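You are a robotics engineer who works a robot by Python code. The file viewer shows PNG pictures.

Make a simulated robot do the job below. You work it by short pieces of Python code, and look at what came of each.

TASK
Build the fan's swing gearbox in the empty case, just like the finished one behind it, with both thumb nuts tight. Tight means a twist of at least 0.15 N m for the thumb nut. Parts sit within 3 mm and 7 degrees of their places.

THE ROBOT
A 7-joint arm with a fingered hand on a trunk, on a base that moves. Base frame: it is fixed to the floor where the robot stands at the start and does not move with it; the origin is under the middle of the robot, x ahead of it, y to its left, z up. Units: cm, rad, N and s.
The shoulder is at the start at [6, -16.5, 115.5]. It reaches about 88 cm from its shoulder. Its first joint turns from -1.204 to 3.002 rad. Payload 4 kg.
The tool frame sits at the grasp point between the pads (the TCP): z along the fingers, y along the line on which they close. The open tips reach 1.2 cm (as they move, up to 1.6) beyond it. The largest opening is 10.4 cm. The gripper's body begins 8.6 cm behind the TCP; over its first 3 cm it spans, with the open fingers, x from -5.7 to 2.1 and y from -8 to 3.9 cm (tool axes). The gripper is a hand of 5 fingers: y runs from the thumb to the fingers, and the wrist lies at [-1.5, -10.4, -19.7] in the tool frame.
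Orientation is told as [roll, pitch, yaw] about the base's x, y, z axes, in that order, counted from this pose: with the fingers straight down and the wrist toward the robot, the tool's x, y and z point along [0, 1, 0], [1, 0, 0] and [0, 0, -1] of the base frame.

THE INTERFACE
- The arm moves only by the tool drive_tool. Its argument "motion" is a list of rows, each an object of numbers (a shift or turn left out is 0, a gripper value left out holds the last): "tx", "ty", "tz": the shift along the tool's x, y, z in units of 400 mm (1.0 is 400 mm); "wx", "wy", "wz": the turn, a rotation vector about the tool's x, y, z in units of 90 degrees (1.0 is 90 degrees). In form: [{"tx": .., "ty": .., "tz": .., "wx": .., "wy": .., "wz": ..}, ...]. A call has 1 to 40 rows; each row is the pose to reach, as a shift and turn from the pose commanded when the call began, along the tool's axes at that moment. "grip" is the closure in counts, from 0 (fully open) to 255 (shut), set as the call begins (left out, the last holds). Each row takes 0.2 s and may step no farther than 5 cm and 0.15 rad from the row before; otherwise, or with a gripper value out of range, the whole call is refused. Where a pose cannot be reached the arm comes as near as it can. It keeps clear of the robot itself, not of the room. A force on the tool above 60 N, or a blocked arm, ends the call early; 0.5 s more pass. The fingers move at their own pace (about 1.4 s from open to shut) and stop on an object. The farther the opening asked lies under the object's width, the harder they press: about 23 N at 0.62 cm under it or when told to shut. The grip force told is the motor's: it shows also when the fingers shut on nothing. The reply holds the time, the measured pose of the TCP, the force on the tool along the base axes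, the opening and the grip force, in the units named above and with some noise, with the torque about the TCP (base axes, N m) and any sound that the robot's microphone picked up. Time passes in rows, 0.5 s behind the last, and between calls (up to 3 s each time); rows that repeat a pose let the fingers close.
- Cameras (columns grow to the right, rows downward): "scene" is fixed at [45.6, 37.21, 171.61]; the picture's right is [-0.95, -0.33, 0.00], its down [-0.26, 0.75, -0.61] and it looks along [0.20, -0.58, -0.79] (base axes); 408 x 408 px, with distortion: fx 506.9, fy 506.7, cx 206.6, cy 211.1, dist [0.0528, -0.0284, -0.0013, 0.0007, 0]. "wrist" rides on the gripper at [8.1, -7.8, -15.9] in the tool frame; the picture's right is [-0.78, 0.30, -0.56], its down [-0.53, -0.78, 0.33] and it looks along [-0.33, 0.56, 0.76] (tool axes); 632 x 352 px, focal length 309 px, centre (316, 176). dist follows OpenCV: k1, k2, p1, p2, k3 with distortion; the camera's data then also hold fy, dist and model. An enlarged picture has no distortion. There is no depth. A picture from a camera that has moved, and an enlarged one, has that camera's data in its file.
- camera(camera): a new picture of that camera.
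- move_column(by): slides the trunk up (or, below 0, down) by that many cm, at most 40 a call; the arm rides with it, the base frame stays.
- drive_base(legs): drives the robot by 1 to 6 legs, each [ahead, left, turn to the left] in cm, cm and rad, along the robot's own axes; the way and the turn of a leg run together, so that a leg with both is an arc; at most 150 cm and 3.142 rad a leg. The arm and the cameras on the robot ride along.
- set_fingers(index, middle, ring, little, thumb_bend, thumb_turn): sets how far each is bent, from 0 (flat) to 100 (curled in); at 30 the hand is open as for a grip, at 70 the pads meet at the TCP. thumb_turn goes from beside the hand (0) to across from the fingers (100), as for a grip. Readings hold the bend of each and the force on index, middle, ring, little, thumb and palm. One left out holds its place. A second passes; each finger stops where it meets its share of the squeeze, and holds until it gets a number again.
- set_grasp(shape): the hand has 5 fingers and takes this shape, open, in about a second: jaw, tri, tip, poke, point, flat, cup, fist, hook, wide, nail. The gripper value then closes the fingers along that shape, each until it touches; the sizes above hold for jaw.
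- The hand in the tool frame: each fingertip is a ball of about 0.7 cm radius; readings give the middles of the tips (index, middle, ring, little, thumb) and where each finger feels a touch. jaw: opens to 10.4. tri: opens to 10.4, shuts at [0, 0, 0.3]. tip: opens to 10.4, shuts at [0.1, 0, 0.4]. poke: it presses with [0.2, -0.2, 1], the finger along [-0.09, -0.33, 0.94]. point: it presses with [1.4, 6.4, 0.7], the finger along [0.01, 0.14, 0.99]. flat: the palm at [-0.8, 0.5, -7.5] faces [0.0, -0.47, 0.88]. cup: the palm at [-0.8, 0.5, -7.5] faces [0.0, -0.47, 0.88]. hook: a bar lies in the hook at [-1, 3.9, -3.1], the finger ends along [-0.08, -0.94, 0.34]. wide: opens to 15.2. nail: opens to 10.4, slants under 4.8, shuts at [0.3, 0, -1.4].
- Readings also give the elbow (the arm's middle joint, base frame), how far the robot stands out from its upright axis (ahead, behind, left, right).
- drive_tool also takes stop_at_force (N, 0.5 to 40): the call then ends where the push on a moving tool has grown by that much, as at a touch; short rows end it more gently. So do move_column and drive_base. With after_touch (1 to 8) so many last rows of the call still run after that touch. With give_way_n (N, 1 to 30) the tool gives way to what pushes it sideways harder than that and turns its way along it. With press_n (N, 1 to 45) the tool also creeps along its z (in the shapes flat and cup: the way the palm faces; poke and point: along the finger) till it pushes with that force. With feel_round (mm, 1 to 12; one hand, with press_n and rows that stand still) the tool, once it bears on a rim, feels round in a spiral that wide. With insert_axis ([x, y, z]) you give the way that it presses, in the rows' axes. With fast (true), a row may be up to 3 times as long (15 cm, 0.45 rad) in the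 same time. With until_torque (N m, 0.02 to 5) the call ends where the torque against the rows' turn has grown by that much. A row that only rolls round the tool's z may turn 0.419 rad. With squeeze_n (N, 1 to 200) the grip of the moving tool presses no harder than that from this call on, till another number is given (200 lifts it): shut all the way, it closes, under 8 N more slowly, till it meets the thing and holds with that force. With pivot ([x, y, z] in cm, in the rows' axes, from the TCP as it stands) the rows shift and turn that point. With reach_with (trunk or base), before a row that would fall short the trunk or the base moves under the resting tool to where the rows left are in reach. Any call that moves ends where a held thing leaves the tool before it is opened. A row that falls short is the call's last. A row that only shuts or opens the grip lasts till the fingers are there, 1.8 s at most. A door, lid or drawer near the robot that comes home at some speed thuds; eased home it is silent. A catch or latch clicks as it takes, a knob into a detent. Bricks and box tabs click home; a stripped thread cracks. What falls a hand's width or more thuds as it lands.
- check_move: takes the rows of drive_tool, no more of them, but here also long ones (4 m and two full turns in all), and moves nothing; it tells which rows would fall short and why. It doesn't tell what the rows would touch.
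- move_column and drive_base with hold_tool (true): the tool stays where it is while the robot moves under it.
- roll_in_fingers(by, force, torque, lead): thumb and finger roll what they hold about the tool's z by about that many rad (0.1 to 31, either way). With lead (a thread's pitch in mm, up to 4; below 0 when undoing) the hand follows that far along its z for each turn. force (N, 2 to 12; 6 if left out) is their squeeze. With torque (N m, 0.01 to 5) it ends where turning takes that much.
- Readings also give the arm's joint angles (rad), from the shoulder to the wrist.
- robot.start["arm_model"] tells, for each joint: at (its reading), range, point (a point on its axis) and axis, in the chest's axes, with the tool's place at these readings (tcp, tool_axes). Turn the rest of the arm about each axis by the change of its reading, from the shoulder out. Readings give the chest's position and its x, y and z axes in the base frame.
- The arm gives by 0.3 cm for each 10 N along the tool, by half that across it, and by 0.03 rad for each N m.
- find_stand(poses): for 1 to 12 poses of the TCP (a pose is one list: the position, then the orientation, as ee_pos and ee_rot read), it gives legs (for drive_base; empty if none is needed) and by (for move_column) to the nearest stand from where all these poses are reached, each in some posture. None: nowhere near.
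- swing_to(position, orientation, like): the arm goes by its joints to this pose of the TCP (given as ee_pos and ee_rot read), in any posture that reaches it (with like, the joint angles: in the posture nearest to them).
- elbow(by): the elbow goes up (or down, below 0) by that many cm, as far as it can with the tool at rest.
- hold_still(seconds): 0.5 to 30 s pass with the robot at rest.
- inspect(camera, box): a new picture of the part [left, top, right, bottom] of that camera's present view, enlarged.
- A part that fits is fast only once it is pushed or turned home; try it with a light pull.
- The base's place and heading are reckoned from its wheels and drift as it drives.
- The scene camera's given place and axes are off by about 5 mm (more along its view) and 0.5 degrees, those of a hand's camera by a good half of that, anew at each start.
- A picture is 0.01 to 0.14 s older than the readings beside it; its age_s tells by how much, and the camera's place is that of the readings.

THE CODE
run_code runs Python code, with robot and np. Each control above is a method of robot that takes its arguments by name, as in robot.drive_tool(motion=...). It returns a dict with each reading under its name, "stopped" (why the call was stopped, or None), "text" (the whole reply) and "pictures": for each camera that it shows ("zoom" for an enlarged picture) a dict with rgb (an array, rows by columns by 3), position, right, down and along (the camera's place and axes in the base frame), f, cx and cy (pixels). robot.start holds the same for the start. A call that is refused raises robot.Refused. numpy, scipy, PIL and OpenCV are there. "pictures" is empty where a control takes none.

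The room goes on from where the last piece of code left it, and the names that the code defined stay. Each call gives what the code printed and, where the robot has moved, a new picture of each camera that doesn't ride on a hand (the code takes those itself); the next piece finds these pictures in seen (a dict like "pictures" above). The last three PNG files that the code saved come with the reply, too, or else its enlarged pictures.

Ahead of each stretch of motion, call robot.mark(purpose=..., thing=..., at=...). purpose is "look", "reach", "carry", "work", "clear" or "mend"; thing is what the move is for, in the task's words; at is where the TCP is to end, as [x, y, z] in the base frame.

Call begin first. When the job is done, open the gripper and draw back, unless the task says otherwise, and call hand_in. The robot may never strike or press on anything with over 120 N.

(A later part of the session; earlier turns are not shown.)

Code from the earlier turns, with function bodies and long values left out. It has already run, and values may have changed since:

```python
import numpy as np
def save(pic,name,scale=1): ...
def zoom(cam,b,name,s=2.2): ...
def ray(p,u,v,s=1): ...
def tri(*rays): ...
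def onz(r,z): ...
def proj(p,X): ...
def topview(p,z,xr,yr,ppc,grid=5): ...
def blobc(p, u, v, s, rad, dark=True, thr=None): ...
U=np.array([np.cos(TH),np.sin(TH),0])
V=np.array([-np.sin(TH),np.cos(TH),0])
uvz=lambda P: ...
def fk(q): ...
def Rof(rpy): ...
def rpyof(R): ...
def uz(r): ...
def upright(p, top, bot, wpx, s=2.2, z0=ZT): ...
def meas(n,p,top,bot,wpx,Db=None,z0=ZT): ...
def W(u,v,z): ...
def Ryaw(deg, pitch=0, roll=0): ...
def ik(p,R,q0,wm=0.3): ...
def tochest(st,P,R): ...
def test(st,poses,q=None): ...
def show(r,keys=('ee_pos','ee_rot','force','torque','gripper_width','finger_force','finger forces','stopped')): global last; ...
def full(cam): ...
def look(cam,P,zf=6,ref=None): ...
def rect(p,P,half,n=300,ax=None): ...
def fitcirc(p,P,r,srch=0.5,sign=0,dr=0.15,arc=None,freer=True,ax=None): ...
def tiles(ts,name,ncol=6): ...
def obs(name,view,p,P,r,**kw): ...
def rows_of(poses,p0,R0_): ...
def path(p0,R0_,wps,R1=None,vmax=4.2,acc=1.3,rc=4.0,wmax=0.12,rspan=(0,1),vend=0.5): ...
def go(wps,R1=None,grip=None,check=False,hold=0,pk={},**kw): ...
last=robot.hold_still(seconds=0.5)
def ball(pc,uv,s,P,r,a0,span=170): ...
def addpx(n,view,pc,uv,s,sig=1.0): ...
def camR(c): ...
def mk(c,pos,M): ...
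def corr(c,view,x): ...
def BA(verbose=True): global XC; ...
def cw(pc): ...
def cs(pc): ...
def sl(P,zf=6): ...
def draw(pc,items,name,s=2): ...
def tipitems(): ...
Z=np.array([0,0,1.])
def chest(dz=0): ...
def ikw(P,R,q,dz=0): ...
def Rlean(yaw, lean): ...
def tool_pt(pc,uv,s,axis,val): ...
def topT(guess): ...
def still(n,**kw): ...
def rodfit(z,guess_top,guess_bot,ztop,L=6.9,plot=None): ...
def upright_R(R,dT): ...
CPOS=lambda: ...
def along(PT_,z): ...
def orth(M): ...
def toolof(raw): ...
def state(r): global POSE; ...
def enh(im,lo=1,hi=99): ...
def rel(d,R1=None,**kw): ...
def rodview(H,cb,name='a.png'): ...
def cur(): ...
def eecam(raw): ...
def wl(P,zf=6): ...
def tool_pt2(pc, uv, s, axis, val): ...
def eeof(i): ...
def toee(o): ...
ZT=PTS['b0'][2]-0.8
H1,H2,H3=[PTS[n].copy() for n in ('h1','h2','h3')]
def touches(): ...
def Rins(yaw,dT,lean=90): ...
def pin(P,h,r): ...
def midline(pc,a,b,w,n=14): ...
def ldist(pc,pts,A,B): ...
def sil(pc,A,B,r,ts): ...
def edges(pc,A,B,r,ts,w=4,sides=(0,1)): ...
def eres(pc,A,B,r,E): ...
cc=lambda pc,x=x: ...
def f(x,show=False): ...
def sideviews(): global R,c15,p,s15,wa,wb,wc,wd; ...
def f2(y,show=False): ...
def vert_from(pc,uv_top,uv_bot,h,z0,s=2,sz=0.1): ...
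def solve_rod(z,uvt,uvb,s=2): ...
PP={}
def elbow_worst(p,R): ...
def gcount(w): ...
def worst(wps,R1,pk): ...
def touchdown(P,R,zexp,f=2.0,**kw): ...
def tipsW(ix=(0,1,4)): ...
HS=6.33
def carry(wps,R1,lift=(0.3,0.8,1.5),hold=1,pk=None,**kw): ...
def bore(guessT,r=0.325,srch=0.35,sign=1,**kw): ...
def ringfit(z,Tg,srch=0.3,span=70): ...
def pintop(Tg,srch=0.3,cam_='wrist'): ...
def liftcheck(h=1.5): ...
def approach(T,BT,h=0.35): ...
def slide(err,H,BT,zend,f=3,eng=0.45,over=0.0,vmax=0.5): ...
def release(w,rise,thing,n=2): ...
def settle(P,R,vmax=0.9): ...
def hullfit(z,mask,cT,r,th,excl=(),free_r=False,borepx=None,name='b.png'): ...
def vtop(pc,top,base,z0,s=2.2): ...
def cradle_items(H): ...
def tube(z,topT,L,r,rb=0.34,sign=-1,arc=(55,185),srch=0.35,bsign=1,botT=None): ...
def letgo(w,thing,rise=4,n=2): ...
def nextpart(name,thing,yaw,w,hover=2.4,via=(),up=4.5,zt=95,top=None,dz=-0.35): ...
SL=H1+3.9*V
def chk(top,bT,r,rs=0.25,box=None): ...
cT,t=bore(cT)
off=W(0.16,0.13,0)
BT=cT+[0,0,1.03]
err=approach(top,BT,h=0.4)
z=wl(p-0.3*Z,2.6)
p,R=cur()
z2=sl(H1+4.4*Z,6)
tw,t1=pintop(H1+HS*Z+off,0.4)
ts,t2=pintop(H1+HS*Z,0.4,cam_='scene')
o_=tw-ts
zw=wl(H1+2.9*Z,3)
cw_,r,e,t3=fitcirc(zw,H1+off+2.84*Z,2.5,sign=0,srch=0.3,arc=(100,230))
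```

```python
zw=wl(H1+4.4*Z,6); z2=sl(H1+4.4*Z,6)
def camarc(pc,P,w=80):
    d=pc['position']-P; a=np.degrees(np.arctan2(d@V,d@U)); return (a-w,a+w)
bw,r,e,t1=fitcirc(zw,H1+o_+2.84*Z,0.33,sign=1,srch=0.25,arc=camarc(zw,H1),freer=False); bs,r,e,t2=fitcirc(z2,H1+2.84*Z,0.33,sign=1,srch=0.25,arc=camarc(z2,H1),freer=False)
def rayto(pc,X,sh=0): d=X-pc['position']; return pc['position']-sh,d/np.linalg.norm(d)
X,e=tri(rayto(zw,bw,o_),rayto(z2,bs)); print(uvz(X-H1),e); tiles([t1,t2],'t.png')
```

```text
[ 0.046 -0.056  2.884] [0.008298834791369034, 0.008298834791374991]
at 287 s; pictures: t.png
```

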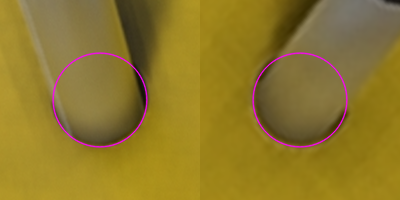

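```python
def nextpart(name,thing,yaw,w,hover=2.4,via=(),up=4.5,zt=95,top=None,dz=-0.35,rise=(0.6,1.7,3.2),check=False):
    p,R=cur(); T=PP[name] if top is None else top; R1=Ryaw(yaw); Ph=T+hover*Z
    ps=[(p+h*Z,R) for h in rise]
    k=dict(rc=4,vmax=4.0,acc=1.0,vend=0.5,rspan=(0.08,0.9))
    q=path(ps[-1][0],R,[np.r_[p[:2],max(zt,p[2]+up)]]+list(via)+[np.r_[Ph[:2],max(zt-1.5,Ph[2]+2)],Ph],R1,**k)
    ps+=q[1:] if np.linalg.norm(q[1][0]-ps[-1][0])<3 else q
    ps+=[ps[-1]]; ew=min(elbow_worst(a,b) for a,b in ps); assert ew>-28.6,ew
    if check: print(len(ps),ew,robot.check_move(motion=rows_of(ps,p,R))['text']); return
    robot.mark(purpose='reach',thing=thing,at=list(T+dz*Z))
    return state(robot.drive_tool(motion=rows_of(ps,p,R),**({} if w is None else dict(grip=gcount(w)))))
kw=dict(hover=6.5,via=[W(66,12,96.5)],up=8,zt=96,rise=(0.4,1.3,2.7,4.4),dz=-0.25)
nextpart('spring','spring',-22,None,check=True,**kw)
```

```text
27 -25.859201581300006 every row is in reach
fingertips at the last pose, as now bent (base frame): [[72.8, -49.7, 90.4], [69.6, -48.0, 96.7], [68.4, -49.0, 97.4], [67.4, -49.8, 98.0], [67.7, -45.3, 90.5]]
at 287 s; pictures: scene
```

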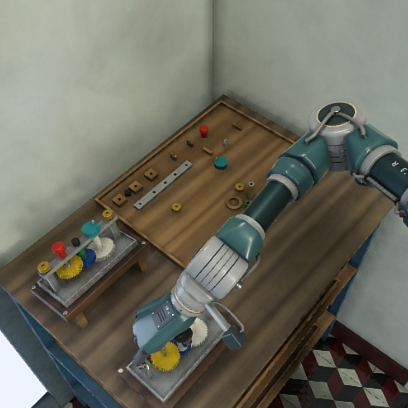

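```python
nextpart('spring','spring',-22,None,**kw)
state(robot.set_grasp(shape='tri'))
T=PP['spring']; z=wl(T,6); c,r,e,t=fitcirc(z,T,0.6,sign=0); print(uvz(c),r,e); draw(z,[('c',c,0.6),('c',c-1.5*Z,0.6)],'a.png')
tp=[pintop(H+HS*Z,0.6,cam_='scene') for H in (H1,H2,H3)]; tiles([t]+[a[1] for a in tp],'t.png')
z2=sl(H2+3*Z,4); draw(z2,[('p',H+HS*Z) for H in (H1,H2,H3)],'b.png')
```

```text
uvz [ 82.929 -18.386  90.84 ] rpy [ -0.2   0.2 -21.7] F [-0.8, 0.7, -0.1] T [-0.02, 0.01, -0.05] w 5.31 ff 0.1 [0.0, 0.0, 0.0, 0.1, 0.1, 0.0] tips [0.53, 3.29, 0.41] [-0.21, -3.56, 0.26] elbow [ 42. -24. 116.] q [ 1.27  1.37 -1.42  1.34 -2.1   0.97 -2.22] stop None
   >> joints allow a turn about the tool's z of: [1.571, -0.349]
uvz [ 82.936 -18.404  90.85 ] rpy [ -0.2   0.2 -21.7] F [0.4, -0.7, 0.1] T [0.01, -0.03, 0.03] w 10.05 ff 0.0 [0.0, 0.1, 0.0, 0.0, 0.0, 0.0] tips [0.75, 5.86, 0.37] [0.01, -5.9, 0.23] elbow [ 42. -24. 116.] q [ 1.27  1.37 -1.42  1.34 -2.1   0.97 -2.22] stop None
[ 82.705 -18.31   84.249] 0.5955945192735961 0.0081744414469197
top [55.802 30.772 90.857] score 35
top [55.744 27.48  90.856] score 31
top [55.798 23.829 90.856] score 31
at 294 s; pictures: scene, a.png, t.png, b.png
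```

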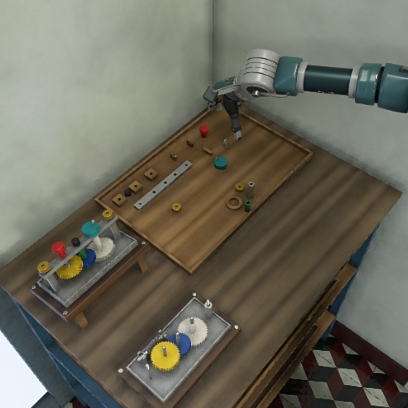

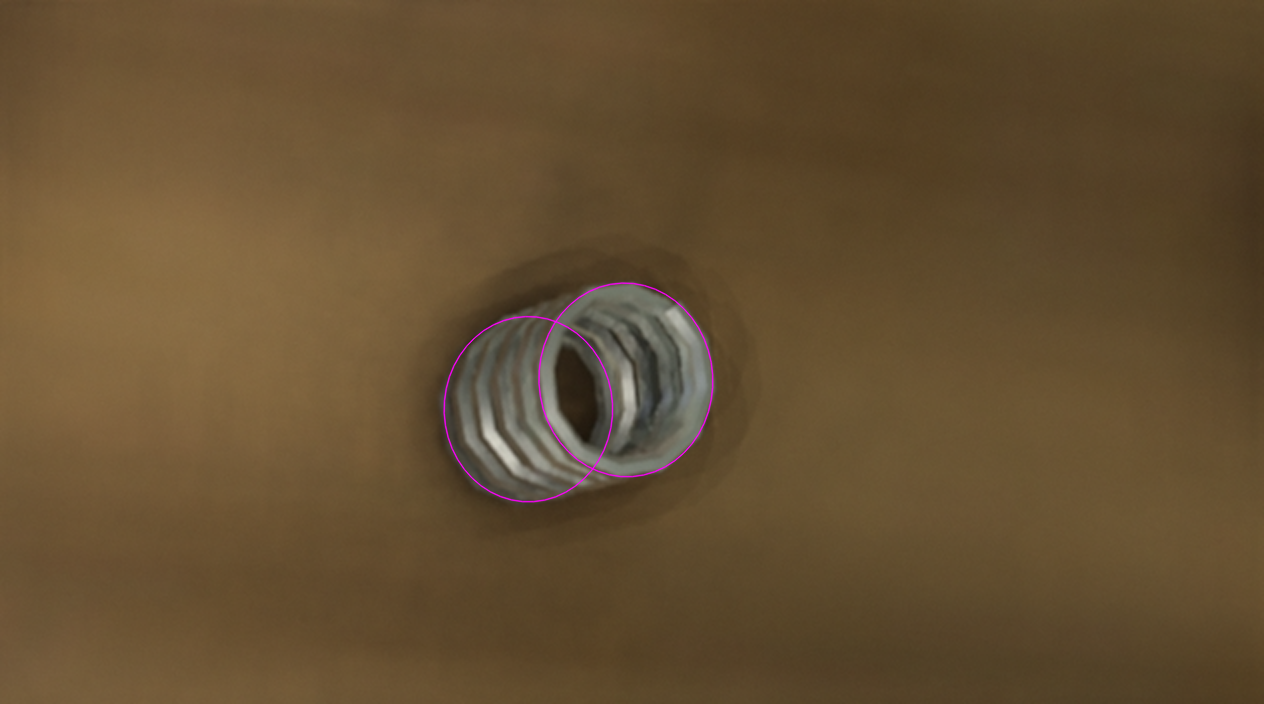

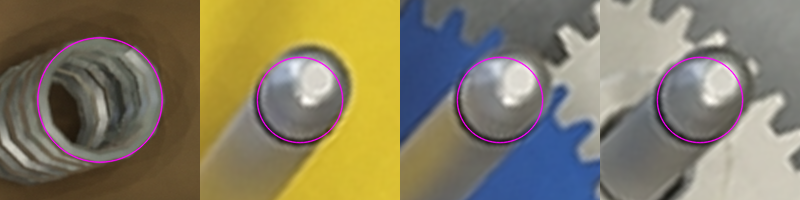

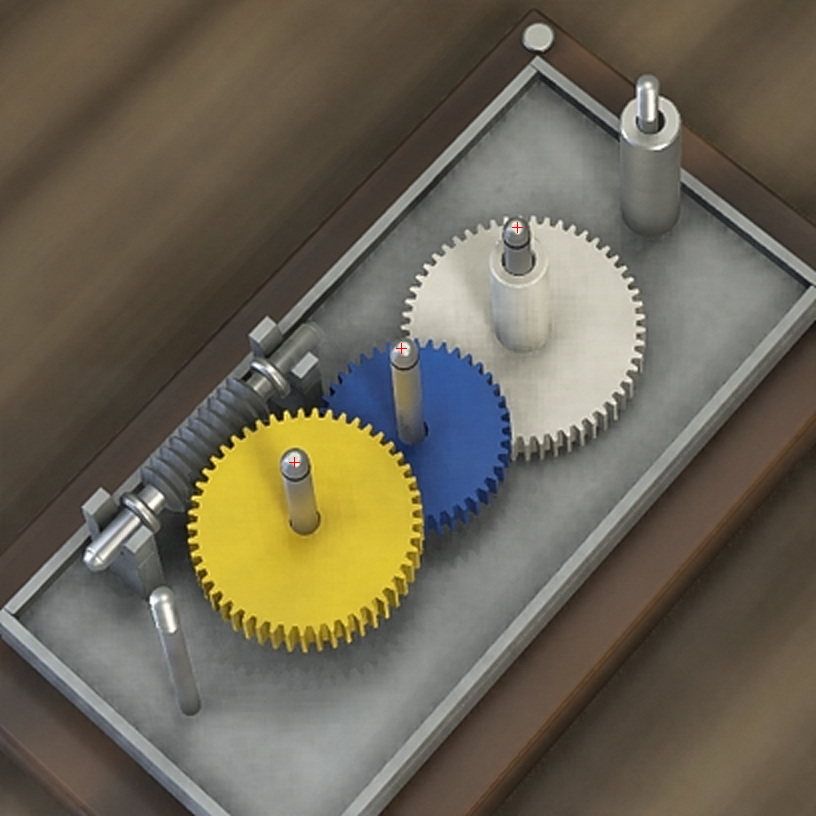

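```python
R=Ryaw(-22); oT=np.array([-0.03,0.08,0]); P=c+1.6*Z-R@oT
go([P],R,grip=gcount(2.7),hold=2,pk=dict(vmax=1.1,acc=0.5,vend=0.3))
p,R=cur(); z=wl(T,6); c,r,e,t=fitcirc(z,T,0.6,sign=0); print(uvz(c),R.T@(c-p))
settle(np.r_[(c-R@oT)[:2],ZT+1.45],R)
p,R=cur(); z=wl(T,6); c,r,e,t=fitcirc(z,T,0.6,sign=0); print(uvz(c),R.T@(c-p)); draw(z,[('c',c,0.6),('c',c-1.5*Z,0.6)]+tipitems(),'a.png')
```

```text
uvz [ 82.743 -18.351  85.84 ] rpy [ -0.1  -0.2 -22.1] F [-0.1, 0.2, -0.7] T [-0.03, -0.01, 0.0] w 2.65 ff 0.1 [0.1, 0.1, 0.0, 0.0, 0.1, 0.0] tips [0.91, 2.11, 0.4] [-0.03, -2.14, 0.32] elbow [ 42. -24. 115.] q [ 1.18  1.34 -1.45  1.31 -2.16  0.86 -2.13] stop None
   >> mean force: [0.03, 0.12, 0.12]
   >> joints allow a turn about the tool's z of: [1.571, -0.349]
[ 82.658 -17.88   84.249] [ 0.406 -0.263  1.59 ]
uvz [ 82.429 -17.798  84.03 ] rpy [ -0.1  -0.2 -22.1] F [0.5, -0.6, -0.1] T [0.01, 0.01, 0.0] w 2.73 ff 0.0 [0.0, 0.1, 0.0, 0.1, 0.0, 0.1] tips [0.91, 2.11, 0.4] [-0.03, -2.14, 0.32] elbow [ 43. -23. 114.] q [ 1.15  1.33 -1.46  1.31 -2.19  0.84 -2.08] stop None
   >> joints allow a turn about the tool's z of: [1.571, -0.349]
[ 82.701 -18.009  84.249] [-0.093  0.333 -0.218]
at 297 s; pictures: scene, a.png
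```

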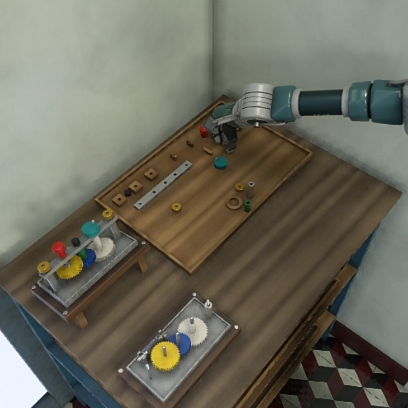

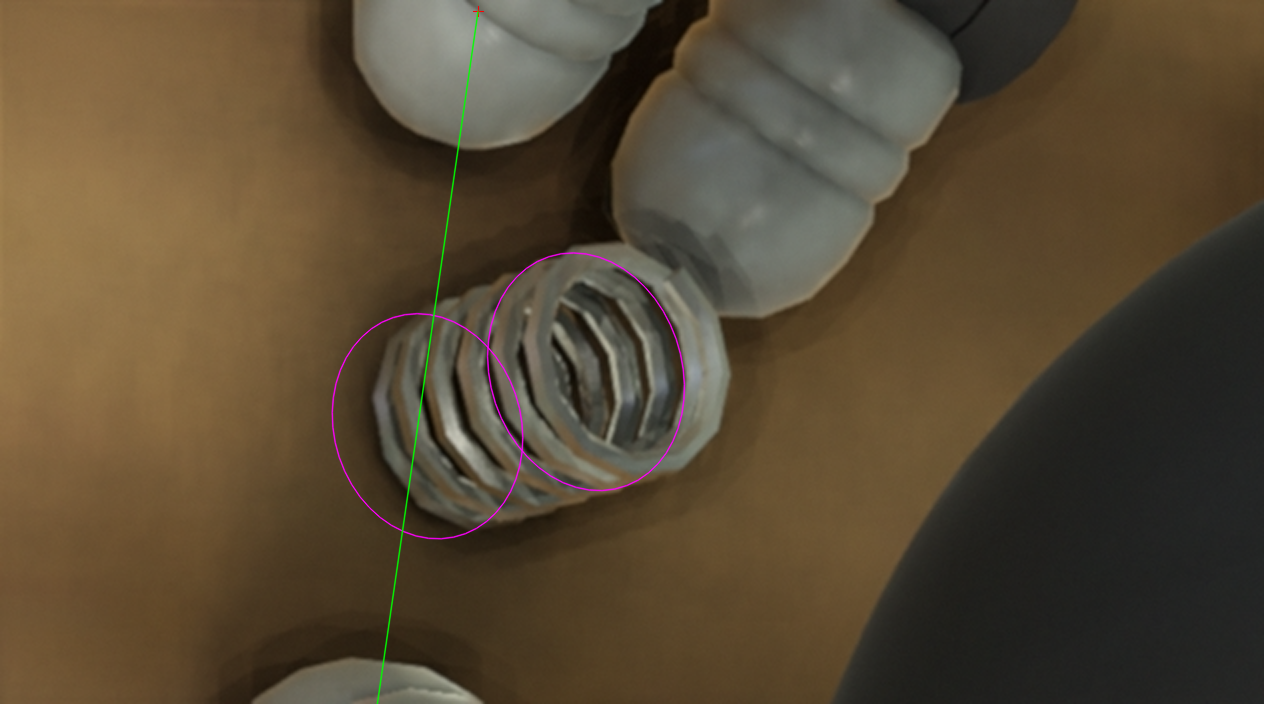

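```python
c=onz(ray(z,627,359,2),ZT+1.47); cb=onz(ray(z,471,410,2),ZT+0.05); print(uvz(c),uvz(cb),R.T@(c-p),R.T@(cb-p))
a=np.r_[((c+cb)/2-R@oT)[:2],p[2]+0.1]; print(uvz(a-p))
go([a],R,hold=1,pk=dict(vmax=0.3,acc=0.2,vend=0.2))
p,R=cur(); z=wl(T,6); g=p+R@oT; g[2]=ZT+1.47; draw(z,[('c',g,0.6),('c',g-1.42*Z,0.6)]+tipitems(),'a.png')
```

```text
[ 82.796 -18.277  84.218] [ 82.798 -18.247  82.798] [-0.305  0.521 -0.186] [-0.275  0.506  1.234]
[ 0.305 -0.406  0.1  ]
uvz [ 82.917 -18.219  84.22 ] rpy [ -0.1  -0.2 -22.1] F [0.0, 0.8, 0.0] T [0.0, -0.01, 0.02] w 2.73 ff 0.1 [0.0, 0.0, 0.0, 0.0, 0.1, 0.0] tips [0.91, 2.11, 0.4] [-0.03, -2.14, 0.32] elbow [ 43. -24. 114.] q [ 1.15  1.32 -1.46  1.29 -2.17  0.83 -2.1 ] stop None
   >> joints allow a turn about the tool's z of: [1.571, -0.349]
at 298 s; pictures: scene, a.png
```

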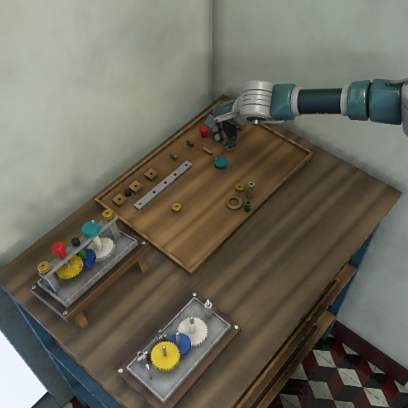

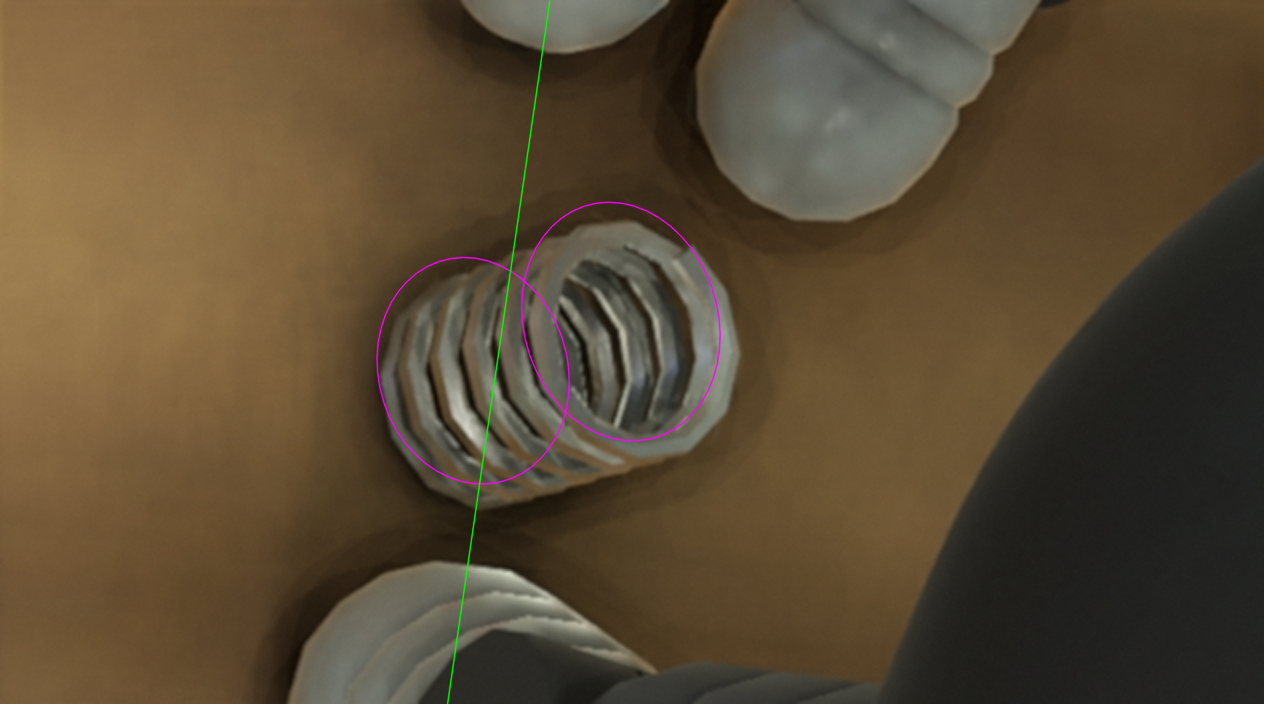

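```python
p,R=cur(); a=p-0.07*R[:,0]
state(robot.drive_tool(motion=rows_of([(a,R)]*6,p,R),grip=255,squeeze_n=3.5))
robot.mark(purpose='carry',thing='spring',at=list(H1+4.35*Z))
print(liftcheck(1.5))
p,R=cur(); z=wl(p,6); g=p+R@np.array([-0.03,0.1,0.0]); draw(z,[('c',g,0.6),('c',g-1.42*Z,0.6)],'a.png')
```

```text
uvz [ 82.779 -18.197  84.29 ] rpy [ -0.1  -0.2 -22.1] F [-0.7, -0.5, -0.5] T [0.07, 0.06, -0.01] w 0.37 ff 3.6 [2.3, 3.3, 0.1, 0.1, 4.3, 0.0] tips [0.8, 0.84, 0.57] [0.07, -1.27, 0.34] elbow [ 43. -23. 114.] q [ 1.15  1.33 -1.46  1.29 -2.17  0.83 -2.1 ] stop None
   >> mean force: [0.14, 0.11, 0.25]
   >> touch: [[0.5, 0.42, 0.48], [-0.53, 0.48, 0.37], -, -, [-0.04, -0.57, 0.33]]
   >> joints allow a turn about the tool's z of: [1.571, -0.349]
uvz [ 82.889 -18.23   85.91 ] rpy [ -0.   -0.2 -22.1] F [-0.1, 0.3, -0.4] T [-0.01, 0.0, -0.01] w 0.37 ff 3.3 [2.2, 3.2, 0.0, 0.0, 4.3, 0.1] tips [0.8, 0.84, 0.57] [0.07, -1.27, 0.34] elbow [ 42. -24. 114.] q [ 1.17  1.34 -1.44  1.31 -2.16  0.86 -2.13] stop None
   >> touch: [[0.41, 0.33, 0.4], [-0.56, 0.49, 0.32], -, -, [-0.03, -0.52, 0.28]]
   >> joints allow a turn about the tool's z of: [1.571, -0.349]
True
at 302 s; pictures: scene, a.png
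```

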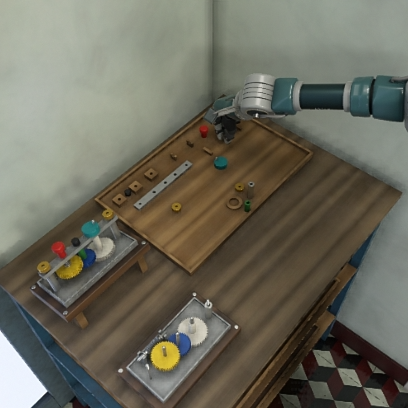

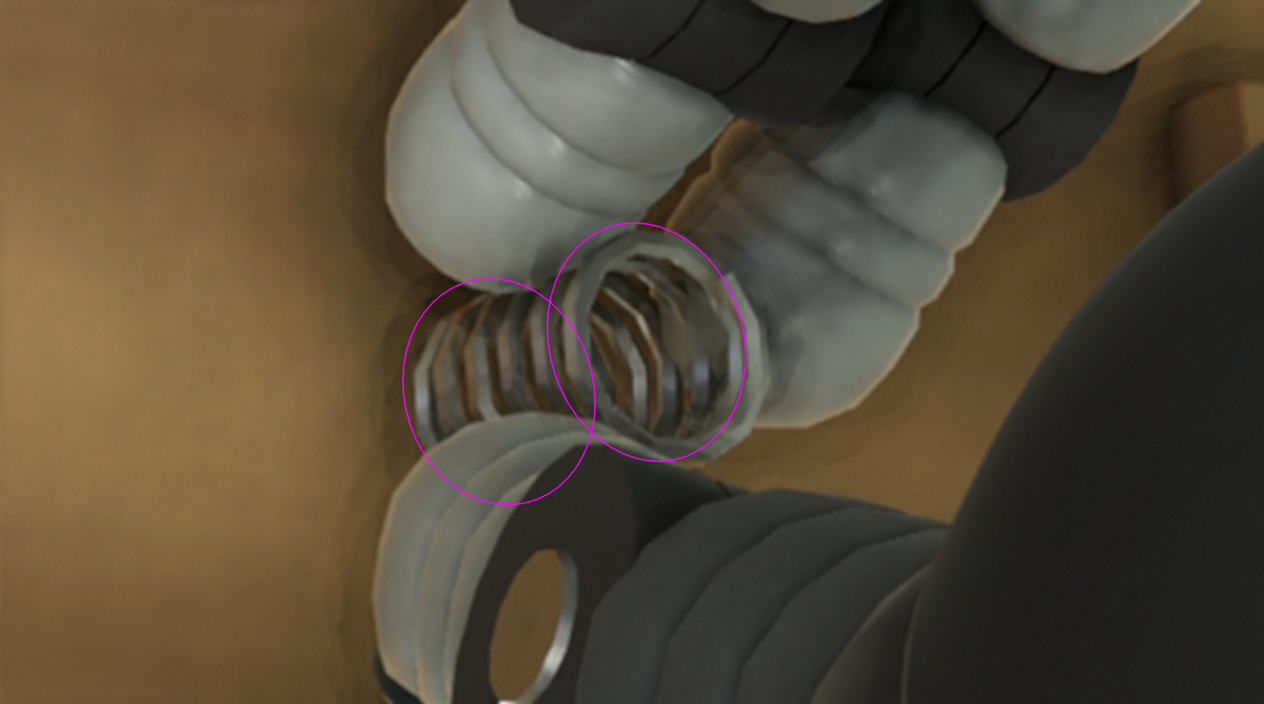

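```python
cT=tool_pt2(z,(662,345),2,2,0.03); bT=tool_pt2(z,(508,402),2,2,1.45); print(cT,bT); bT=bT+[0,0,0.05]
R1=Ryaw(35); T1=W(55.9,30.93,H1[2]+HS)
Pend=T1+2.0*Z+0.3*U-R1@bT
wps=[W(80,-15,95.5),W(62,16,97),np.r_[Pend[:2],Pend[2]+1.8],Pend]
pk=dict(rc=5,vmax=3.8,acc=0.9,vend=0.4,rspan=(0.2,0.92)); print(worst(wps,R1,pk))
carry(wps,R1,lift=(),pk=pk)
top,t2=pintop(T1,0.4); tops,t3=pintop(T1,0.4,cam_='scene'); tiles([t2,t3],'t.png')
p,R=cur(); z=wl(p-1.2*Z,5); draw(z,[('c',p+R@cT,0.6),('c',p+R@bT,0.6,(0,255,255)),('p',top)],'a.png')
```

```text
[-0.131  0.135  0.03 ] [-0.113  0.072  1.45 ]
(20, np.float64(-26.0))
uvz [56.212 30.859 94.14 ] rpy [ 0.3 -0.2 34.7] F [0.0, 0.4, -0.3] T [-0.02, 0.03, -0.03] w 0.23 ff 3.4 [2.4, 2.8, 0.1, 0.0, 3.9, 0.0] tips [0.8, 0.84, 0.57] [0.05, -1.19, 0.38] elbow [ 54.  -7. 112.] q [ 1.31  0.75 -1.43  2.19 -2.36  1.41 -1.92] stop None
   >> touch: [[0.54, 0.43, 0.38], [-0.5, 0.54, 0.42], -, -, [0.12, -0.64, 0.5]]
   >> joints allow a turn about the tool's z of: [5.236, -0.698]
top [55.888 30.762 90.857] score 64
top [55.81  30.768 90.857] score 32
at 306 s; pictures: scene, t.png, a.png
```

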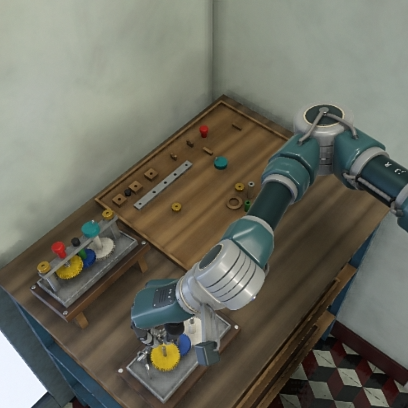

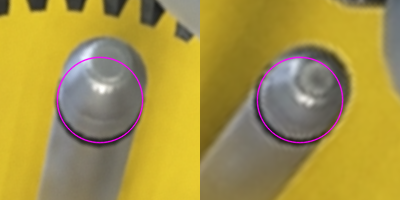

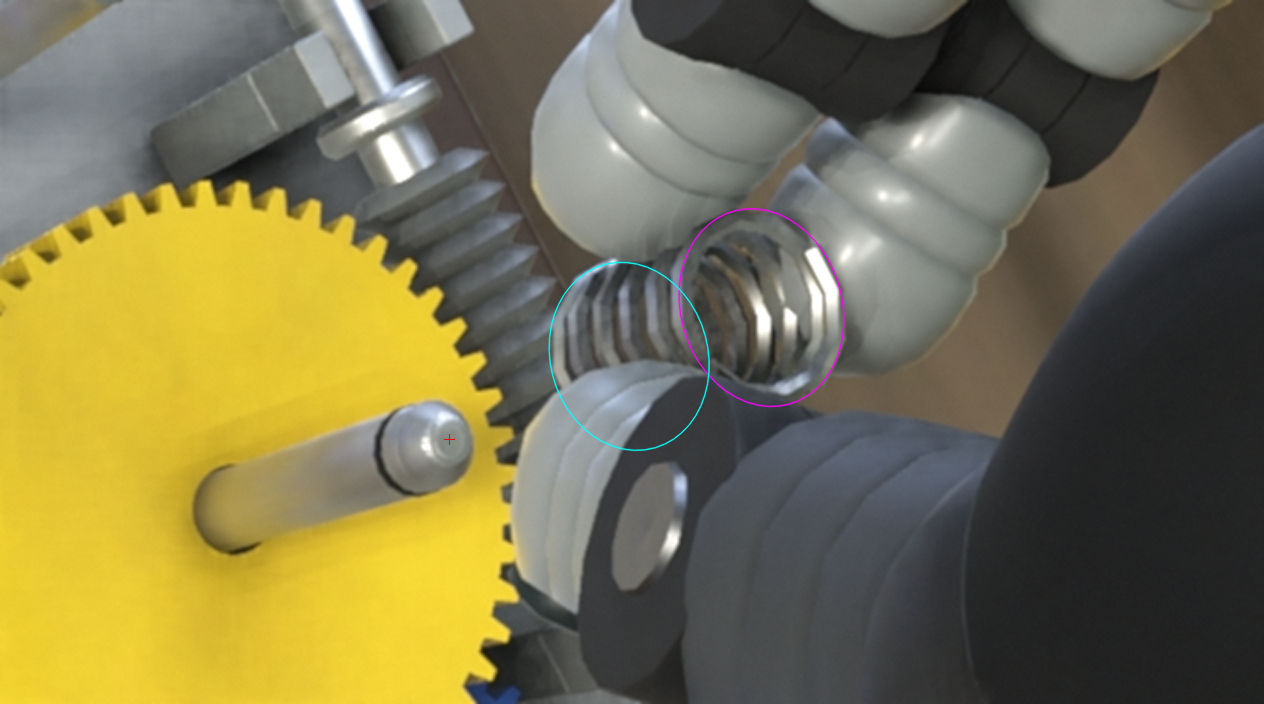

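```python
bT=bT+[0.02,0.02,0]; off=top-tops
err=approach(top,bT,h=0.6)
p,R=cur(); top2,t2=pintop(top,0.25); z=wl(p-1.2*Z,5); draw(z,[('c',p+R@cT,0.6),('c',p+R@bT,0.6,(0,255,255)),('p',top),('c',top-0.47*Z,0.3)],'a.png'); print(uvz(top2-(p+R@bT)))
```

```text
uvz [55.749 30.913 92.98 ] rpy [ 0.3 -0.2 34.7] F [-0.7, -1.2, -0.5] T [0.0, -0.01, -0.02] w 0.23 ff 4.1 [2.4, 2.8, 0.1, 0.1, 3.9, 0.2] tips [0.8, 0.84, 0.57] [0.05, -1.19, 0.38] elbow [ 53.  -8. 111.] q [ 1.28  0.75 -1.45  2.2  -2.4   1.4  -1.9 ] stop None
   >> touch: [[0.55, 0.4, 0.39], [-0.46, 0.52, 0.45], -, -, [0.17, -0.62, 0.4]]
   >> joints allow a turn about the tool's z of: [5.236, -0.698]
to go [ 0.01  -0.138 -0.623]
top [55.903 30.927 90.857] score 49
[ 0.025  0.027 -0.623]
at 307 s; pictures: scene, a.png
```

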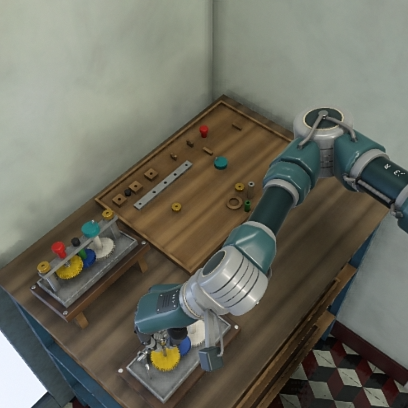

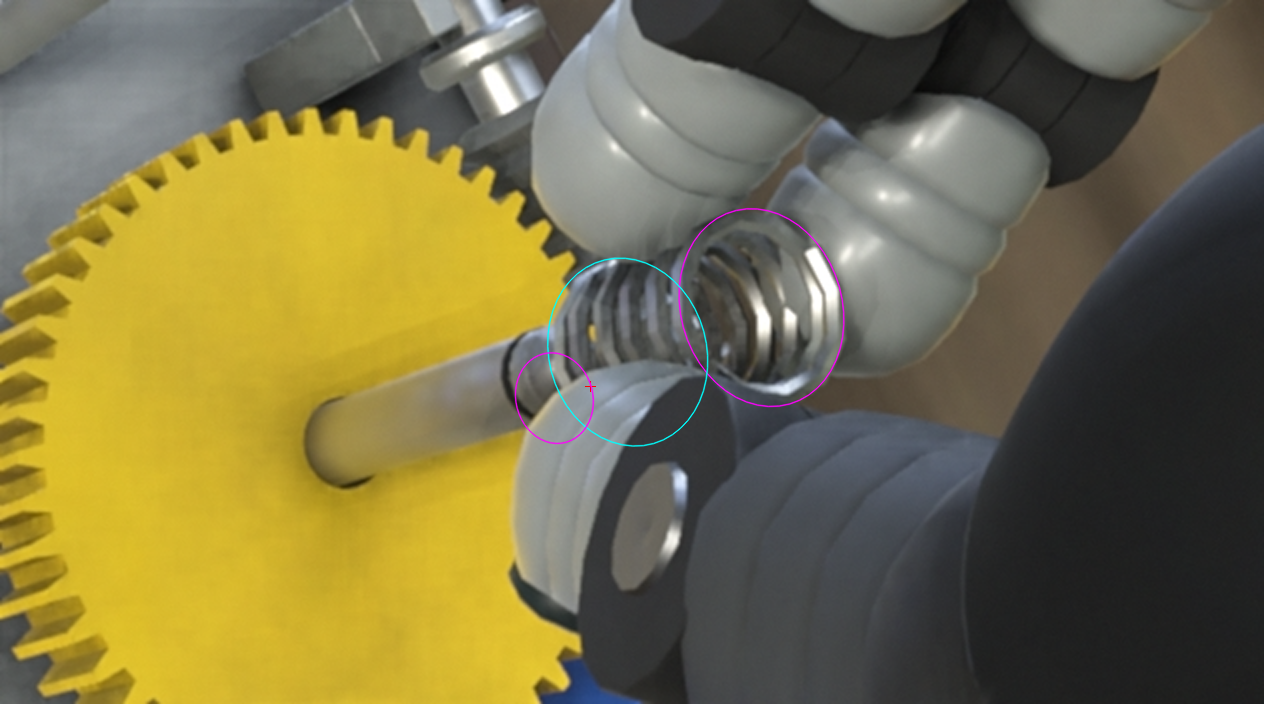

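```python
err=top2-(p+R@bT)
slide(err,top2-0.03*U+0.04*V,bT,H1[2]+2.88,f=1.8,eng=0.6,over=0.1,vmax=0.55)
p,R=cur(); z=wl(p-0.3*Z,4); draw(z,[],'a.png'); z2=sl(H1+4*Z,6); draw(z2,[('p',H1+HS*Z)],'b.png'); print(last['finger forces'])
```

```text
uvz [55.577 30.996 88.9  ] rpy [ 0.3 -0.2 34.7] F [-0.8, -0.8, 0.0] T [0.03, 0.0, 0.02] w 0.23 ff 3.5 [2.0, 2.4, 0.0, 0.0, 4.2, 0.0] tips [0.98, 0.78, 0.45] [-0.03, -1.09, 0.34] elbow [ 53.  -8. 109.] q [ 1.21  0.74 -1.5   2.17 -2.5   1.35 -1.88] stop None
   >> touch: [[0.47, 0.41, 0.37], [-0.53, 0.62, 0.38], -, -, [0.1, -0.43, 0.35]]
   >> joints allow a turn about the tool's z of: [5.236, -0.698]
part bottom over floor 2.87, aimed 2.88
[2.0, 2.4, 0.0, 0.0, 4.2, 0.0]
at 309 s; pictures: scene, a.png, b.png
```

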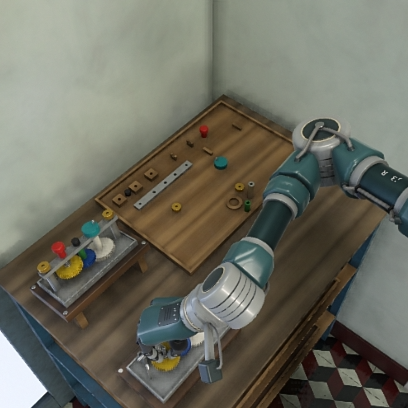

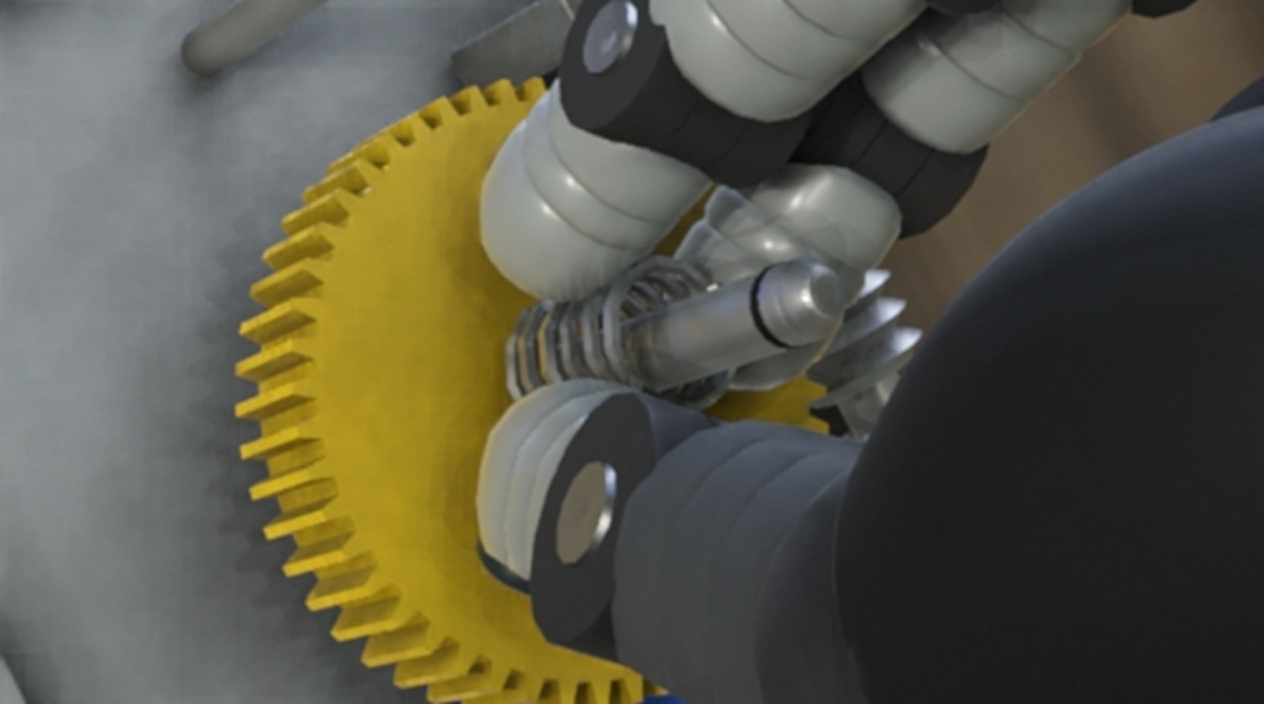

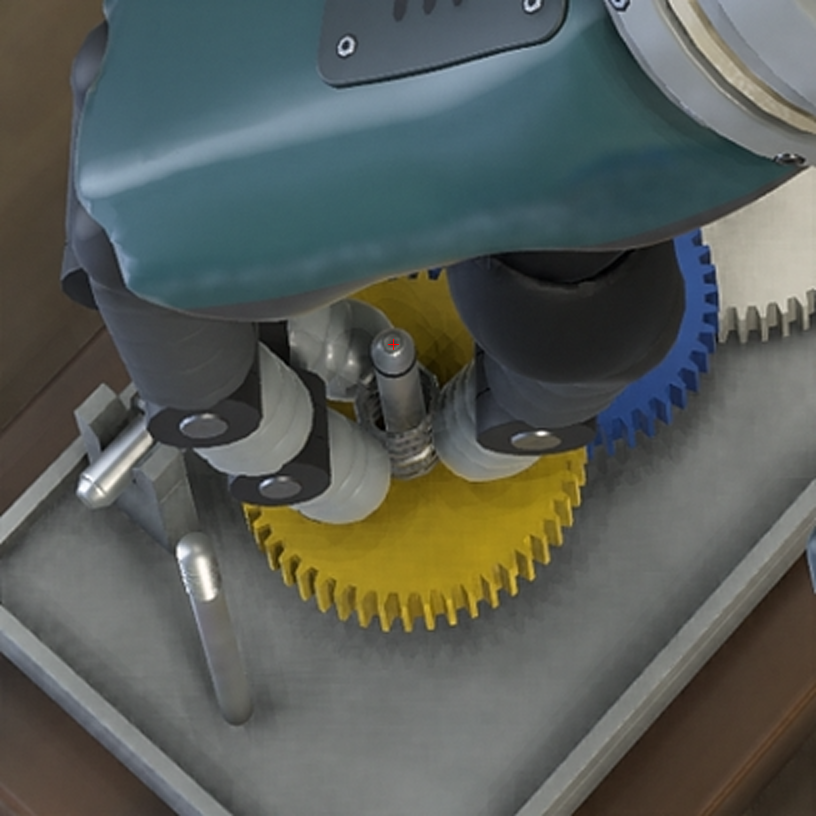

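```python
letgo(1.7,'spring')
kw=dict(via=[W(62,12,96)],zt=95.5)
nextpart('spacerB','grey spacer',-38,2.7,check=True,**kw)
```

```text
uvz [55.57  31.014 88.86 ] rpy [ 0.3 -0.2 34.7] F [0.0, 0.6, -0.1] T [0.04, 0.02, -0.03] w 1.52 ff 0.1 [0.0, 0.0, 0.0, 0.1, 0.0, 0.1] tips [0.94, 1.58, 0.4] [-0.03, -1.68, 0.34] elbow [ 53.  -8. 109.] q [ 1.21  0.74 -1.5   2.17 -2.5   1.35 -1.88] stop None
   >> mean force: [-0.01, -0.05, 0.43]
   >> joints allow a turn about the tool's z of: [5.236, -0.698]
22 -27.404627884753523 every row is in reach
fingertips at the last pose, as now bent (base frame): [[61.8, -34.9, 89.5], [60.2, -35.7, 89.5], [57.7, -34.6, 95.5], [56.7, -35.1, 96.1], [59.3, -32.5, 89.5]]
at 311 s; pictures: scene
```

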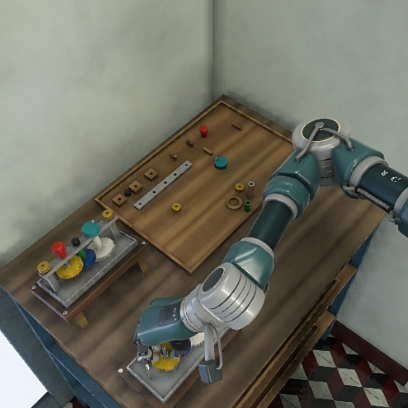

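```python
nextpart('spacerB','grey spacer',-38,2.7,**kw)
T=PP['spacerB']; z=wl(T,6); c,r,e,t=fitcirc(z,T,0.7,sign=0); c2,r2,e2,t2=fitcirc(z,T,0.28,sign=1); print(uvz(c),r,e,uvz(c2),r2,e2); 
tp=[pintop(H+HS*Z,0.6,cam_='scene') for H in (H1,H2,H3)]; tiles([t,t2]+[a[1] for a in tp],'t.png')
z=wl(T-1.5*Z,2.2); draw(z,[('c',c2,0.7),('c',PP['green'],0.65)]+tipitems(),'a.png')
```

```text
uvz [68.522 -9.562 89.9  ] rpy [ -0.4  -0.3 -37.6] F [-0.1, 0.1, -0.6] T [-0.02, -0.03, 0.0] w 2.25 ff 0.1 [0.1, 0.0, 0.0, 0.0, 0.0, 0.0] tips [0.84, 2.13, 0.4] [-0.01, -2.12, 0.34] elbow [ 38. -27. 117.] q [ 1.1   1.51 -1.35  2.01 -2.37  1.4  -1.46] stop None
   >> joints allow a turn about the tool's z of: [4.887, -1.047]
[68.203 -9.48  87.206] 0.6979440862529335 0.0018728170700719748 [68.202 -9.48  87.206] 0.28542756639339534 0.001516253310766602
top [55.769 30.832 90.857] score 30
top [55.744 27.48  90.856] score 31
top [55.798 23.829 90.856] score 31
at 315 s; pictures: scene, t.png, a.png
```

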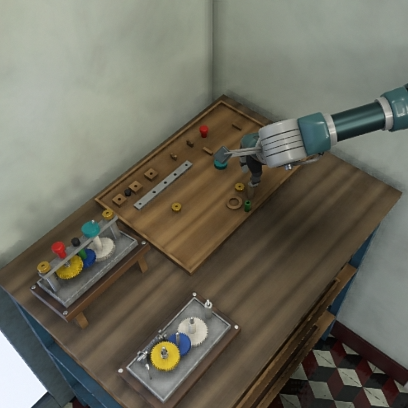

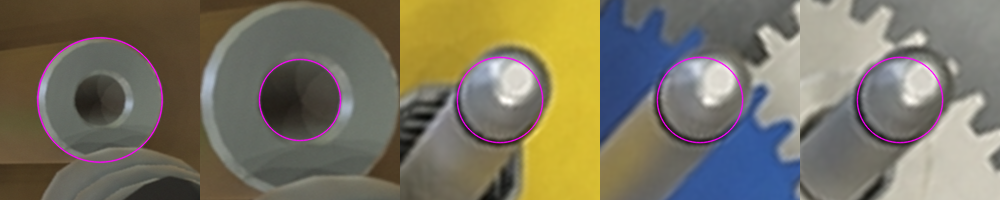

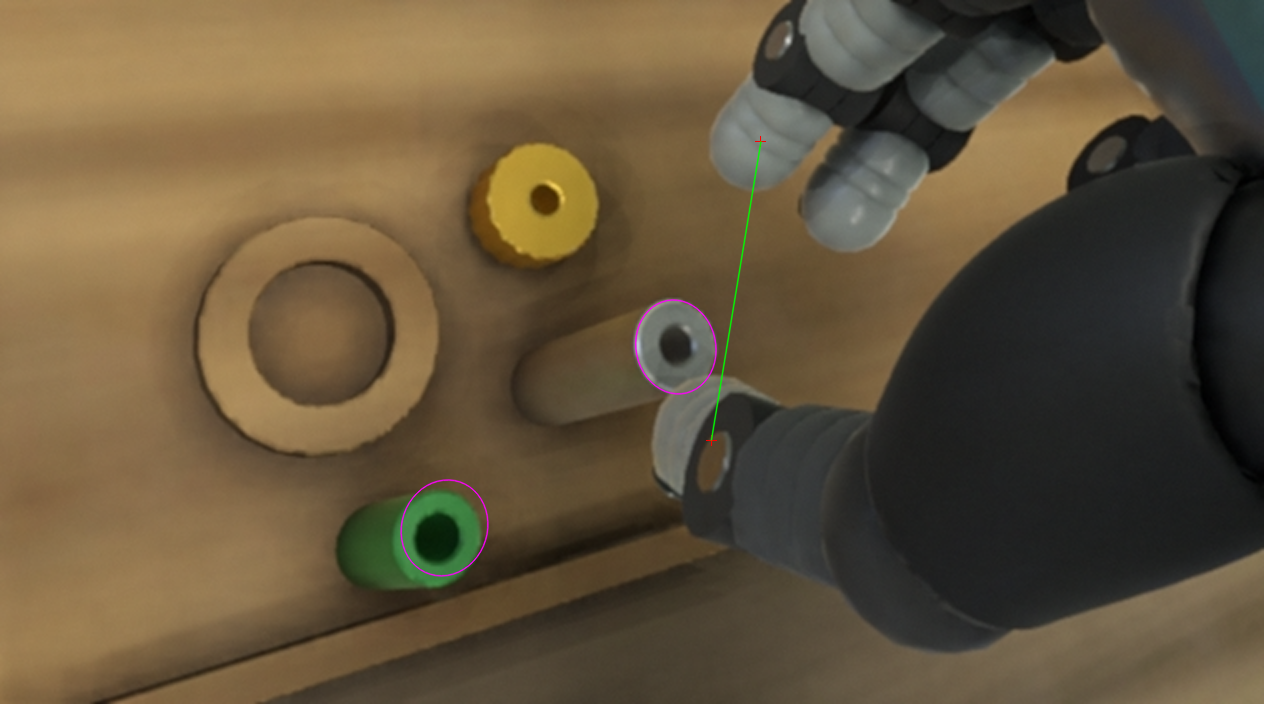

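```python
R=Ryaw(-38); P=c2-0.3*Z-R@np.array([-0.03,0.1,0]); settle(P,R); p,R=cur(); print('obj in tool',R.T@(c2-p))
z0=wl(p-1.7*Z,5); a0=tube(z0,R.T@(c2-p),4.46,0.7,rb=0.28,sign=0); tiles(a0[2],'t.png')
```

```text
uvz [68.015 -9.256 86.87 ] rpy [  0.1   0.2 -38. ] F [0.2, 0.0, -0.3] T [-0.02, -0.01, 0.05] w 2.25 ff 0.0 [0.0, 0.0, 0.0, 0.0, 0.0, 0.0] tips [0.84, 2.13, 0.4] [-0.01, -2.12, 0.34] elbow [ 38. -27. 116.] q [ 1.04  1.49 -1.39  2.   -2.42  1.34 -1.39] stop None
   >> joints allow a turn about the tool's z of: [4.887, -1.047]
obj in tool [-0.06   0.284 -0.337]
top [-0.068  0.276 -0.337] r 0.283 e 0.002 bottom [-0.126  0.282  4.083] e 0.008 lean deg [-0.744  0.074]
at 317 s; pictures: scene, t.png
```

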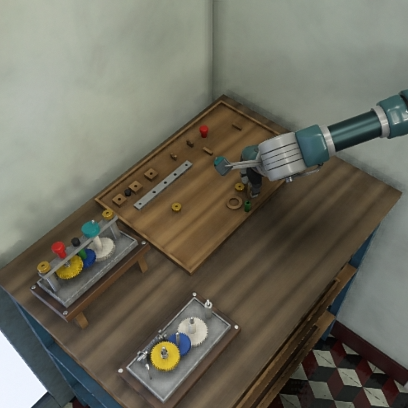

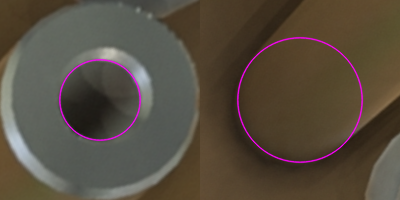

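```python
p,R=cur(); a=p+0.15*R[:,1]-0.03*R[:,0]
state(robot.drive_tool(motion=rows_of([(a,R)]*6,p,R),grip=255,squeeze_n=4))
robot.mark(purpose='carry',thing='grey spacer',at=list(SL+4.1*Z))
print(liftcheck(1.5))
z=wl(cur()[0]-1.7*Z,5); a1=tube(z,np.array([-0.03,0.12,-0.34]),4.46,0.7,rb=0.28,sign=0); tiles(a1[2],'t.png'); draw(z,[],'a.png')
```

```text
uvz [68.126 -9.428 87.   ] rpy [  0.1   0.2 -38. ] F [-0.1, 0.1, -0.1] T [-0.02, 0.01, 0.0] w 0.19 ff 4.3 [2.8, 3.1, 0.0, 0.0, 4.8, 0.0] tips [0.96, 1.03, 0.37] [-0.05, -1.02, 0.41] elbow [ 38. -27. 116.] q [ 1.04  1.49 -1.39  1.99 -2.42  1.34 -1.39] stop None
   >> mean force: [-0.15, -0.11, 0.12]
   >> touch: [[0.49, 0.63, 0.4], [-0.51, 0.69, 0.49], -, -, [-0.04, -0.44, 0.43]]
   >> joints allow a turn about the tool's z of: [4.887, -1.047]
uvz [68.175 -9.634 88.37 ] rpy [  0.1   0.1 -38. ] F [0.4, -0.9, 0.0] T [0.02, -0.01, 0.02] w 0.2 ff 4.0 [2.9, 3.1, 0.0, 0.0, 4.7, 0.0] tips [0.96, 1.03, 0.37] [-0.05, -1.02, 0.41] elbow [ 38. -27. 117.] q [ 1.06  1.51 -1.36  2.01 -2.39  1.36 -1.42] stop None
   >> touch: [[0.48, 0.61, 0.44], [-0.58, 0.69, 0.36], -, -, [0.03, -0.4, 0.42]]
   >> joints allow a turn about the tool's z of: [4.887, -1.047]
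True
top [-0.065  0.287 -0.34 ] r 0.286 e 0.003 bottom [-0.141  0.201  4.08 ] e 0.003 lean deg [-0.972 -1.101]
at 319 s; pictures: scene, t.png, a.png
```

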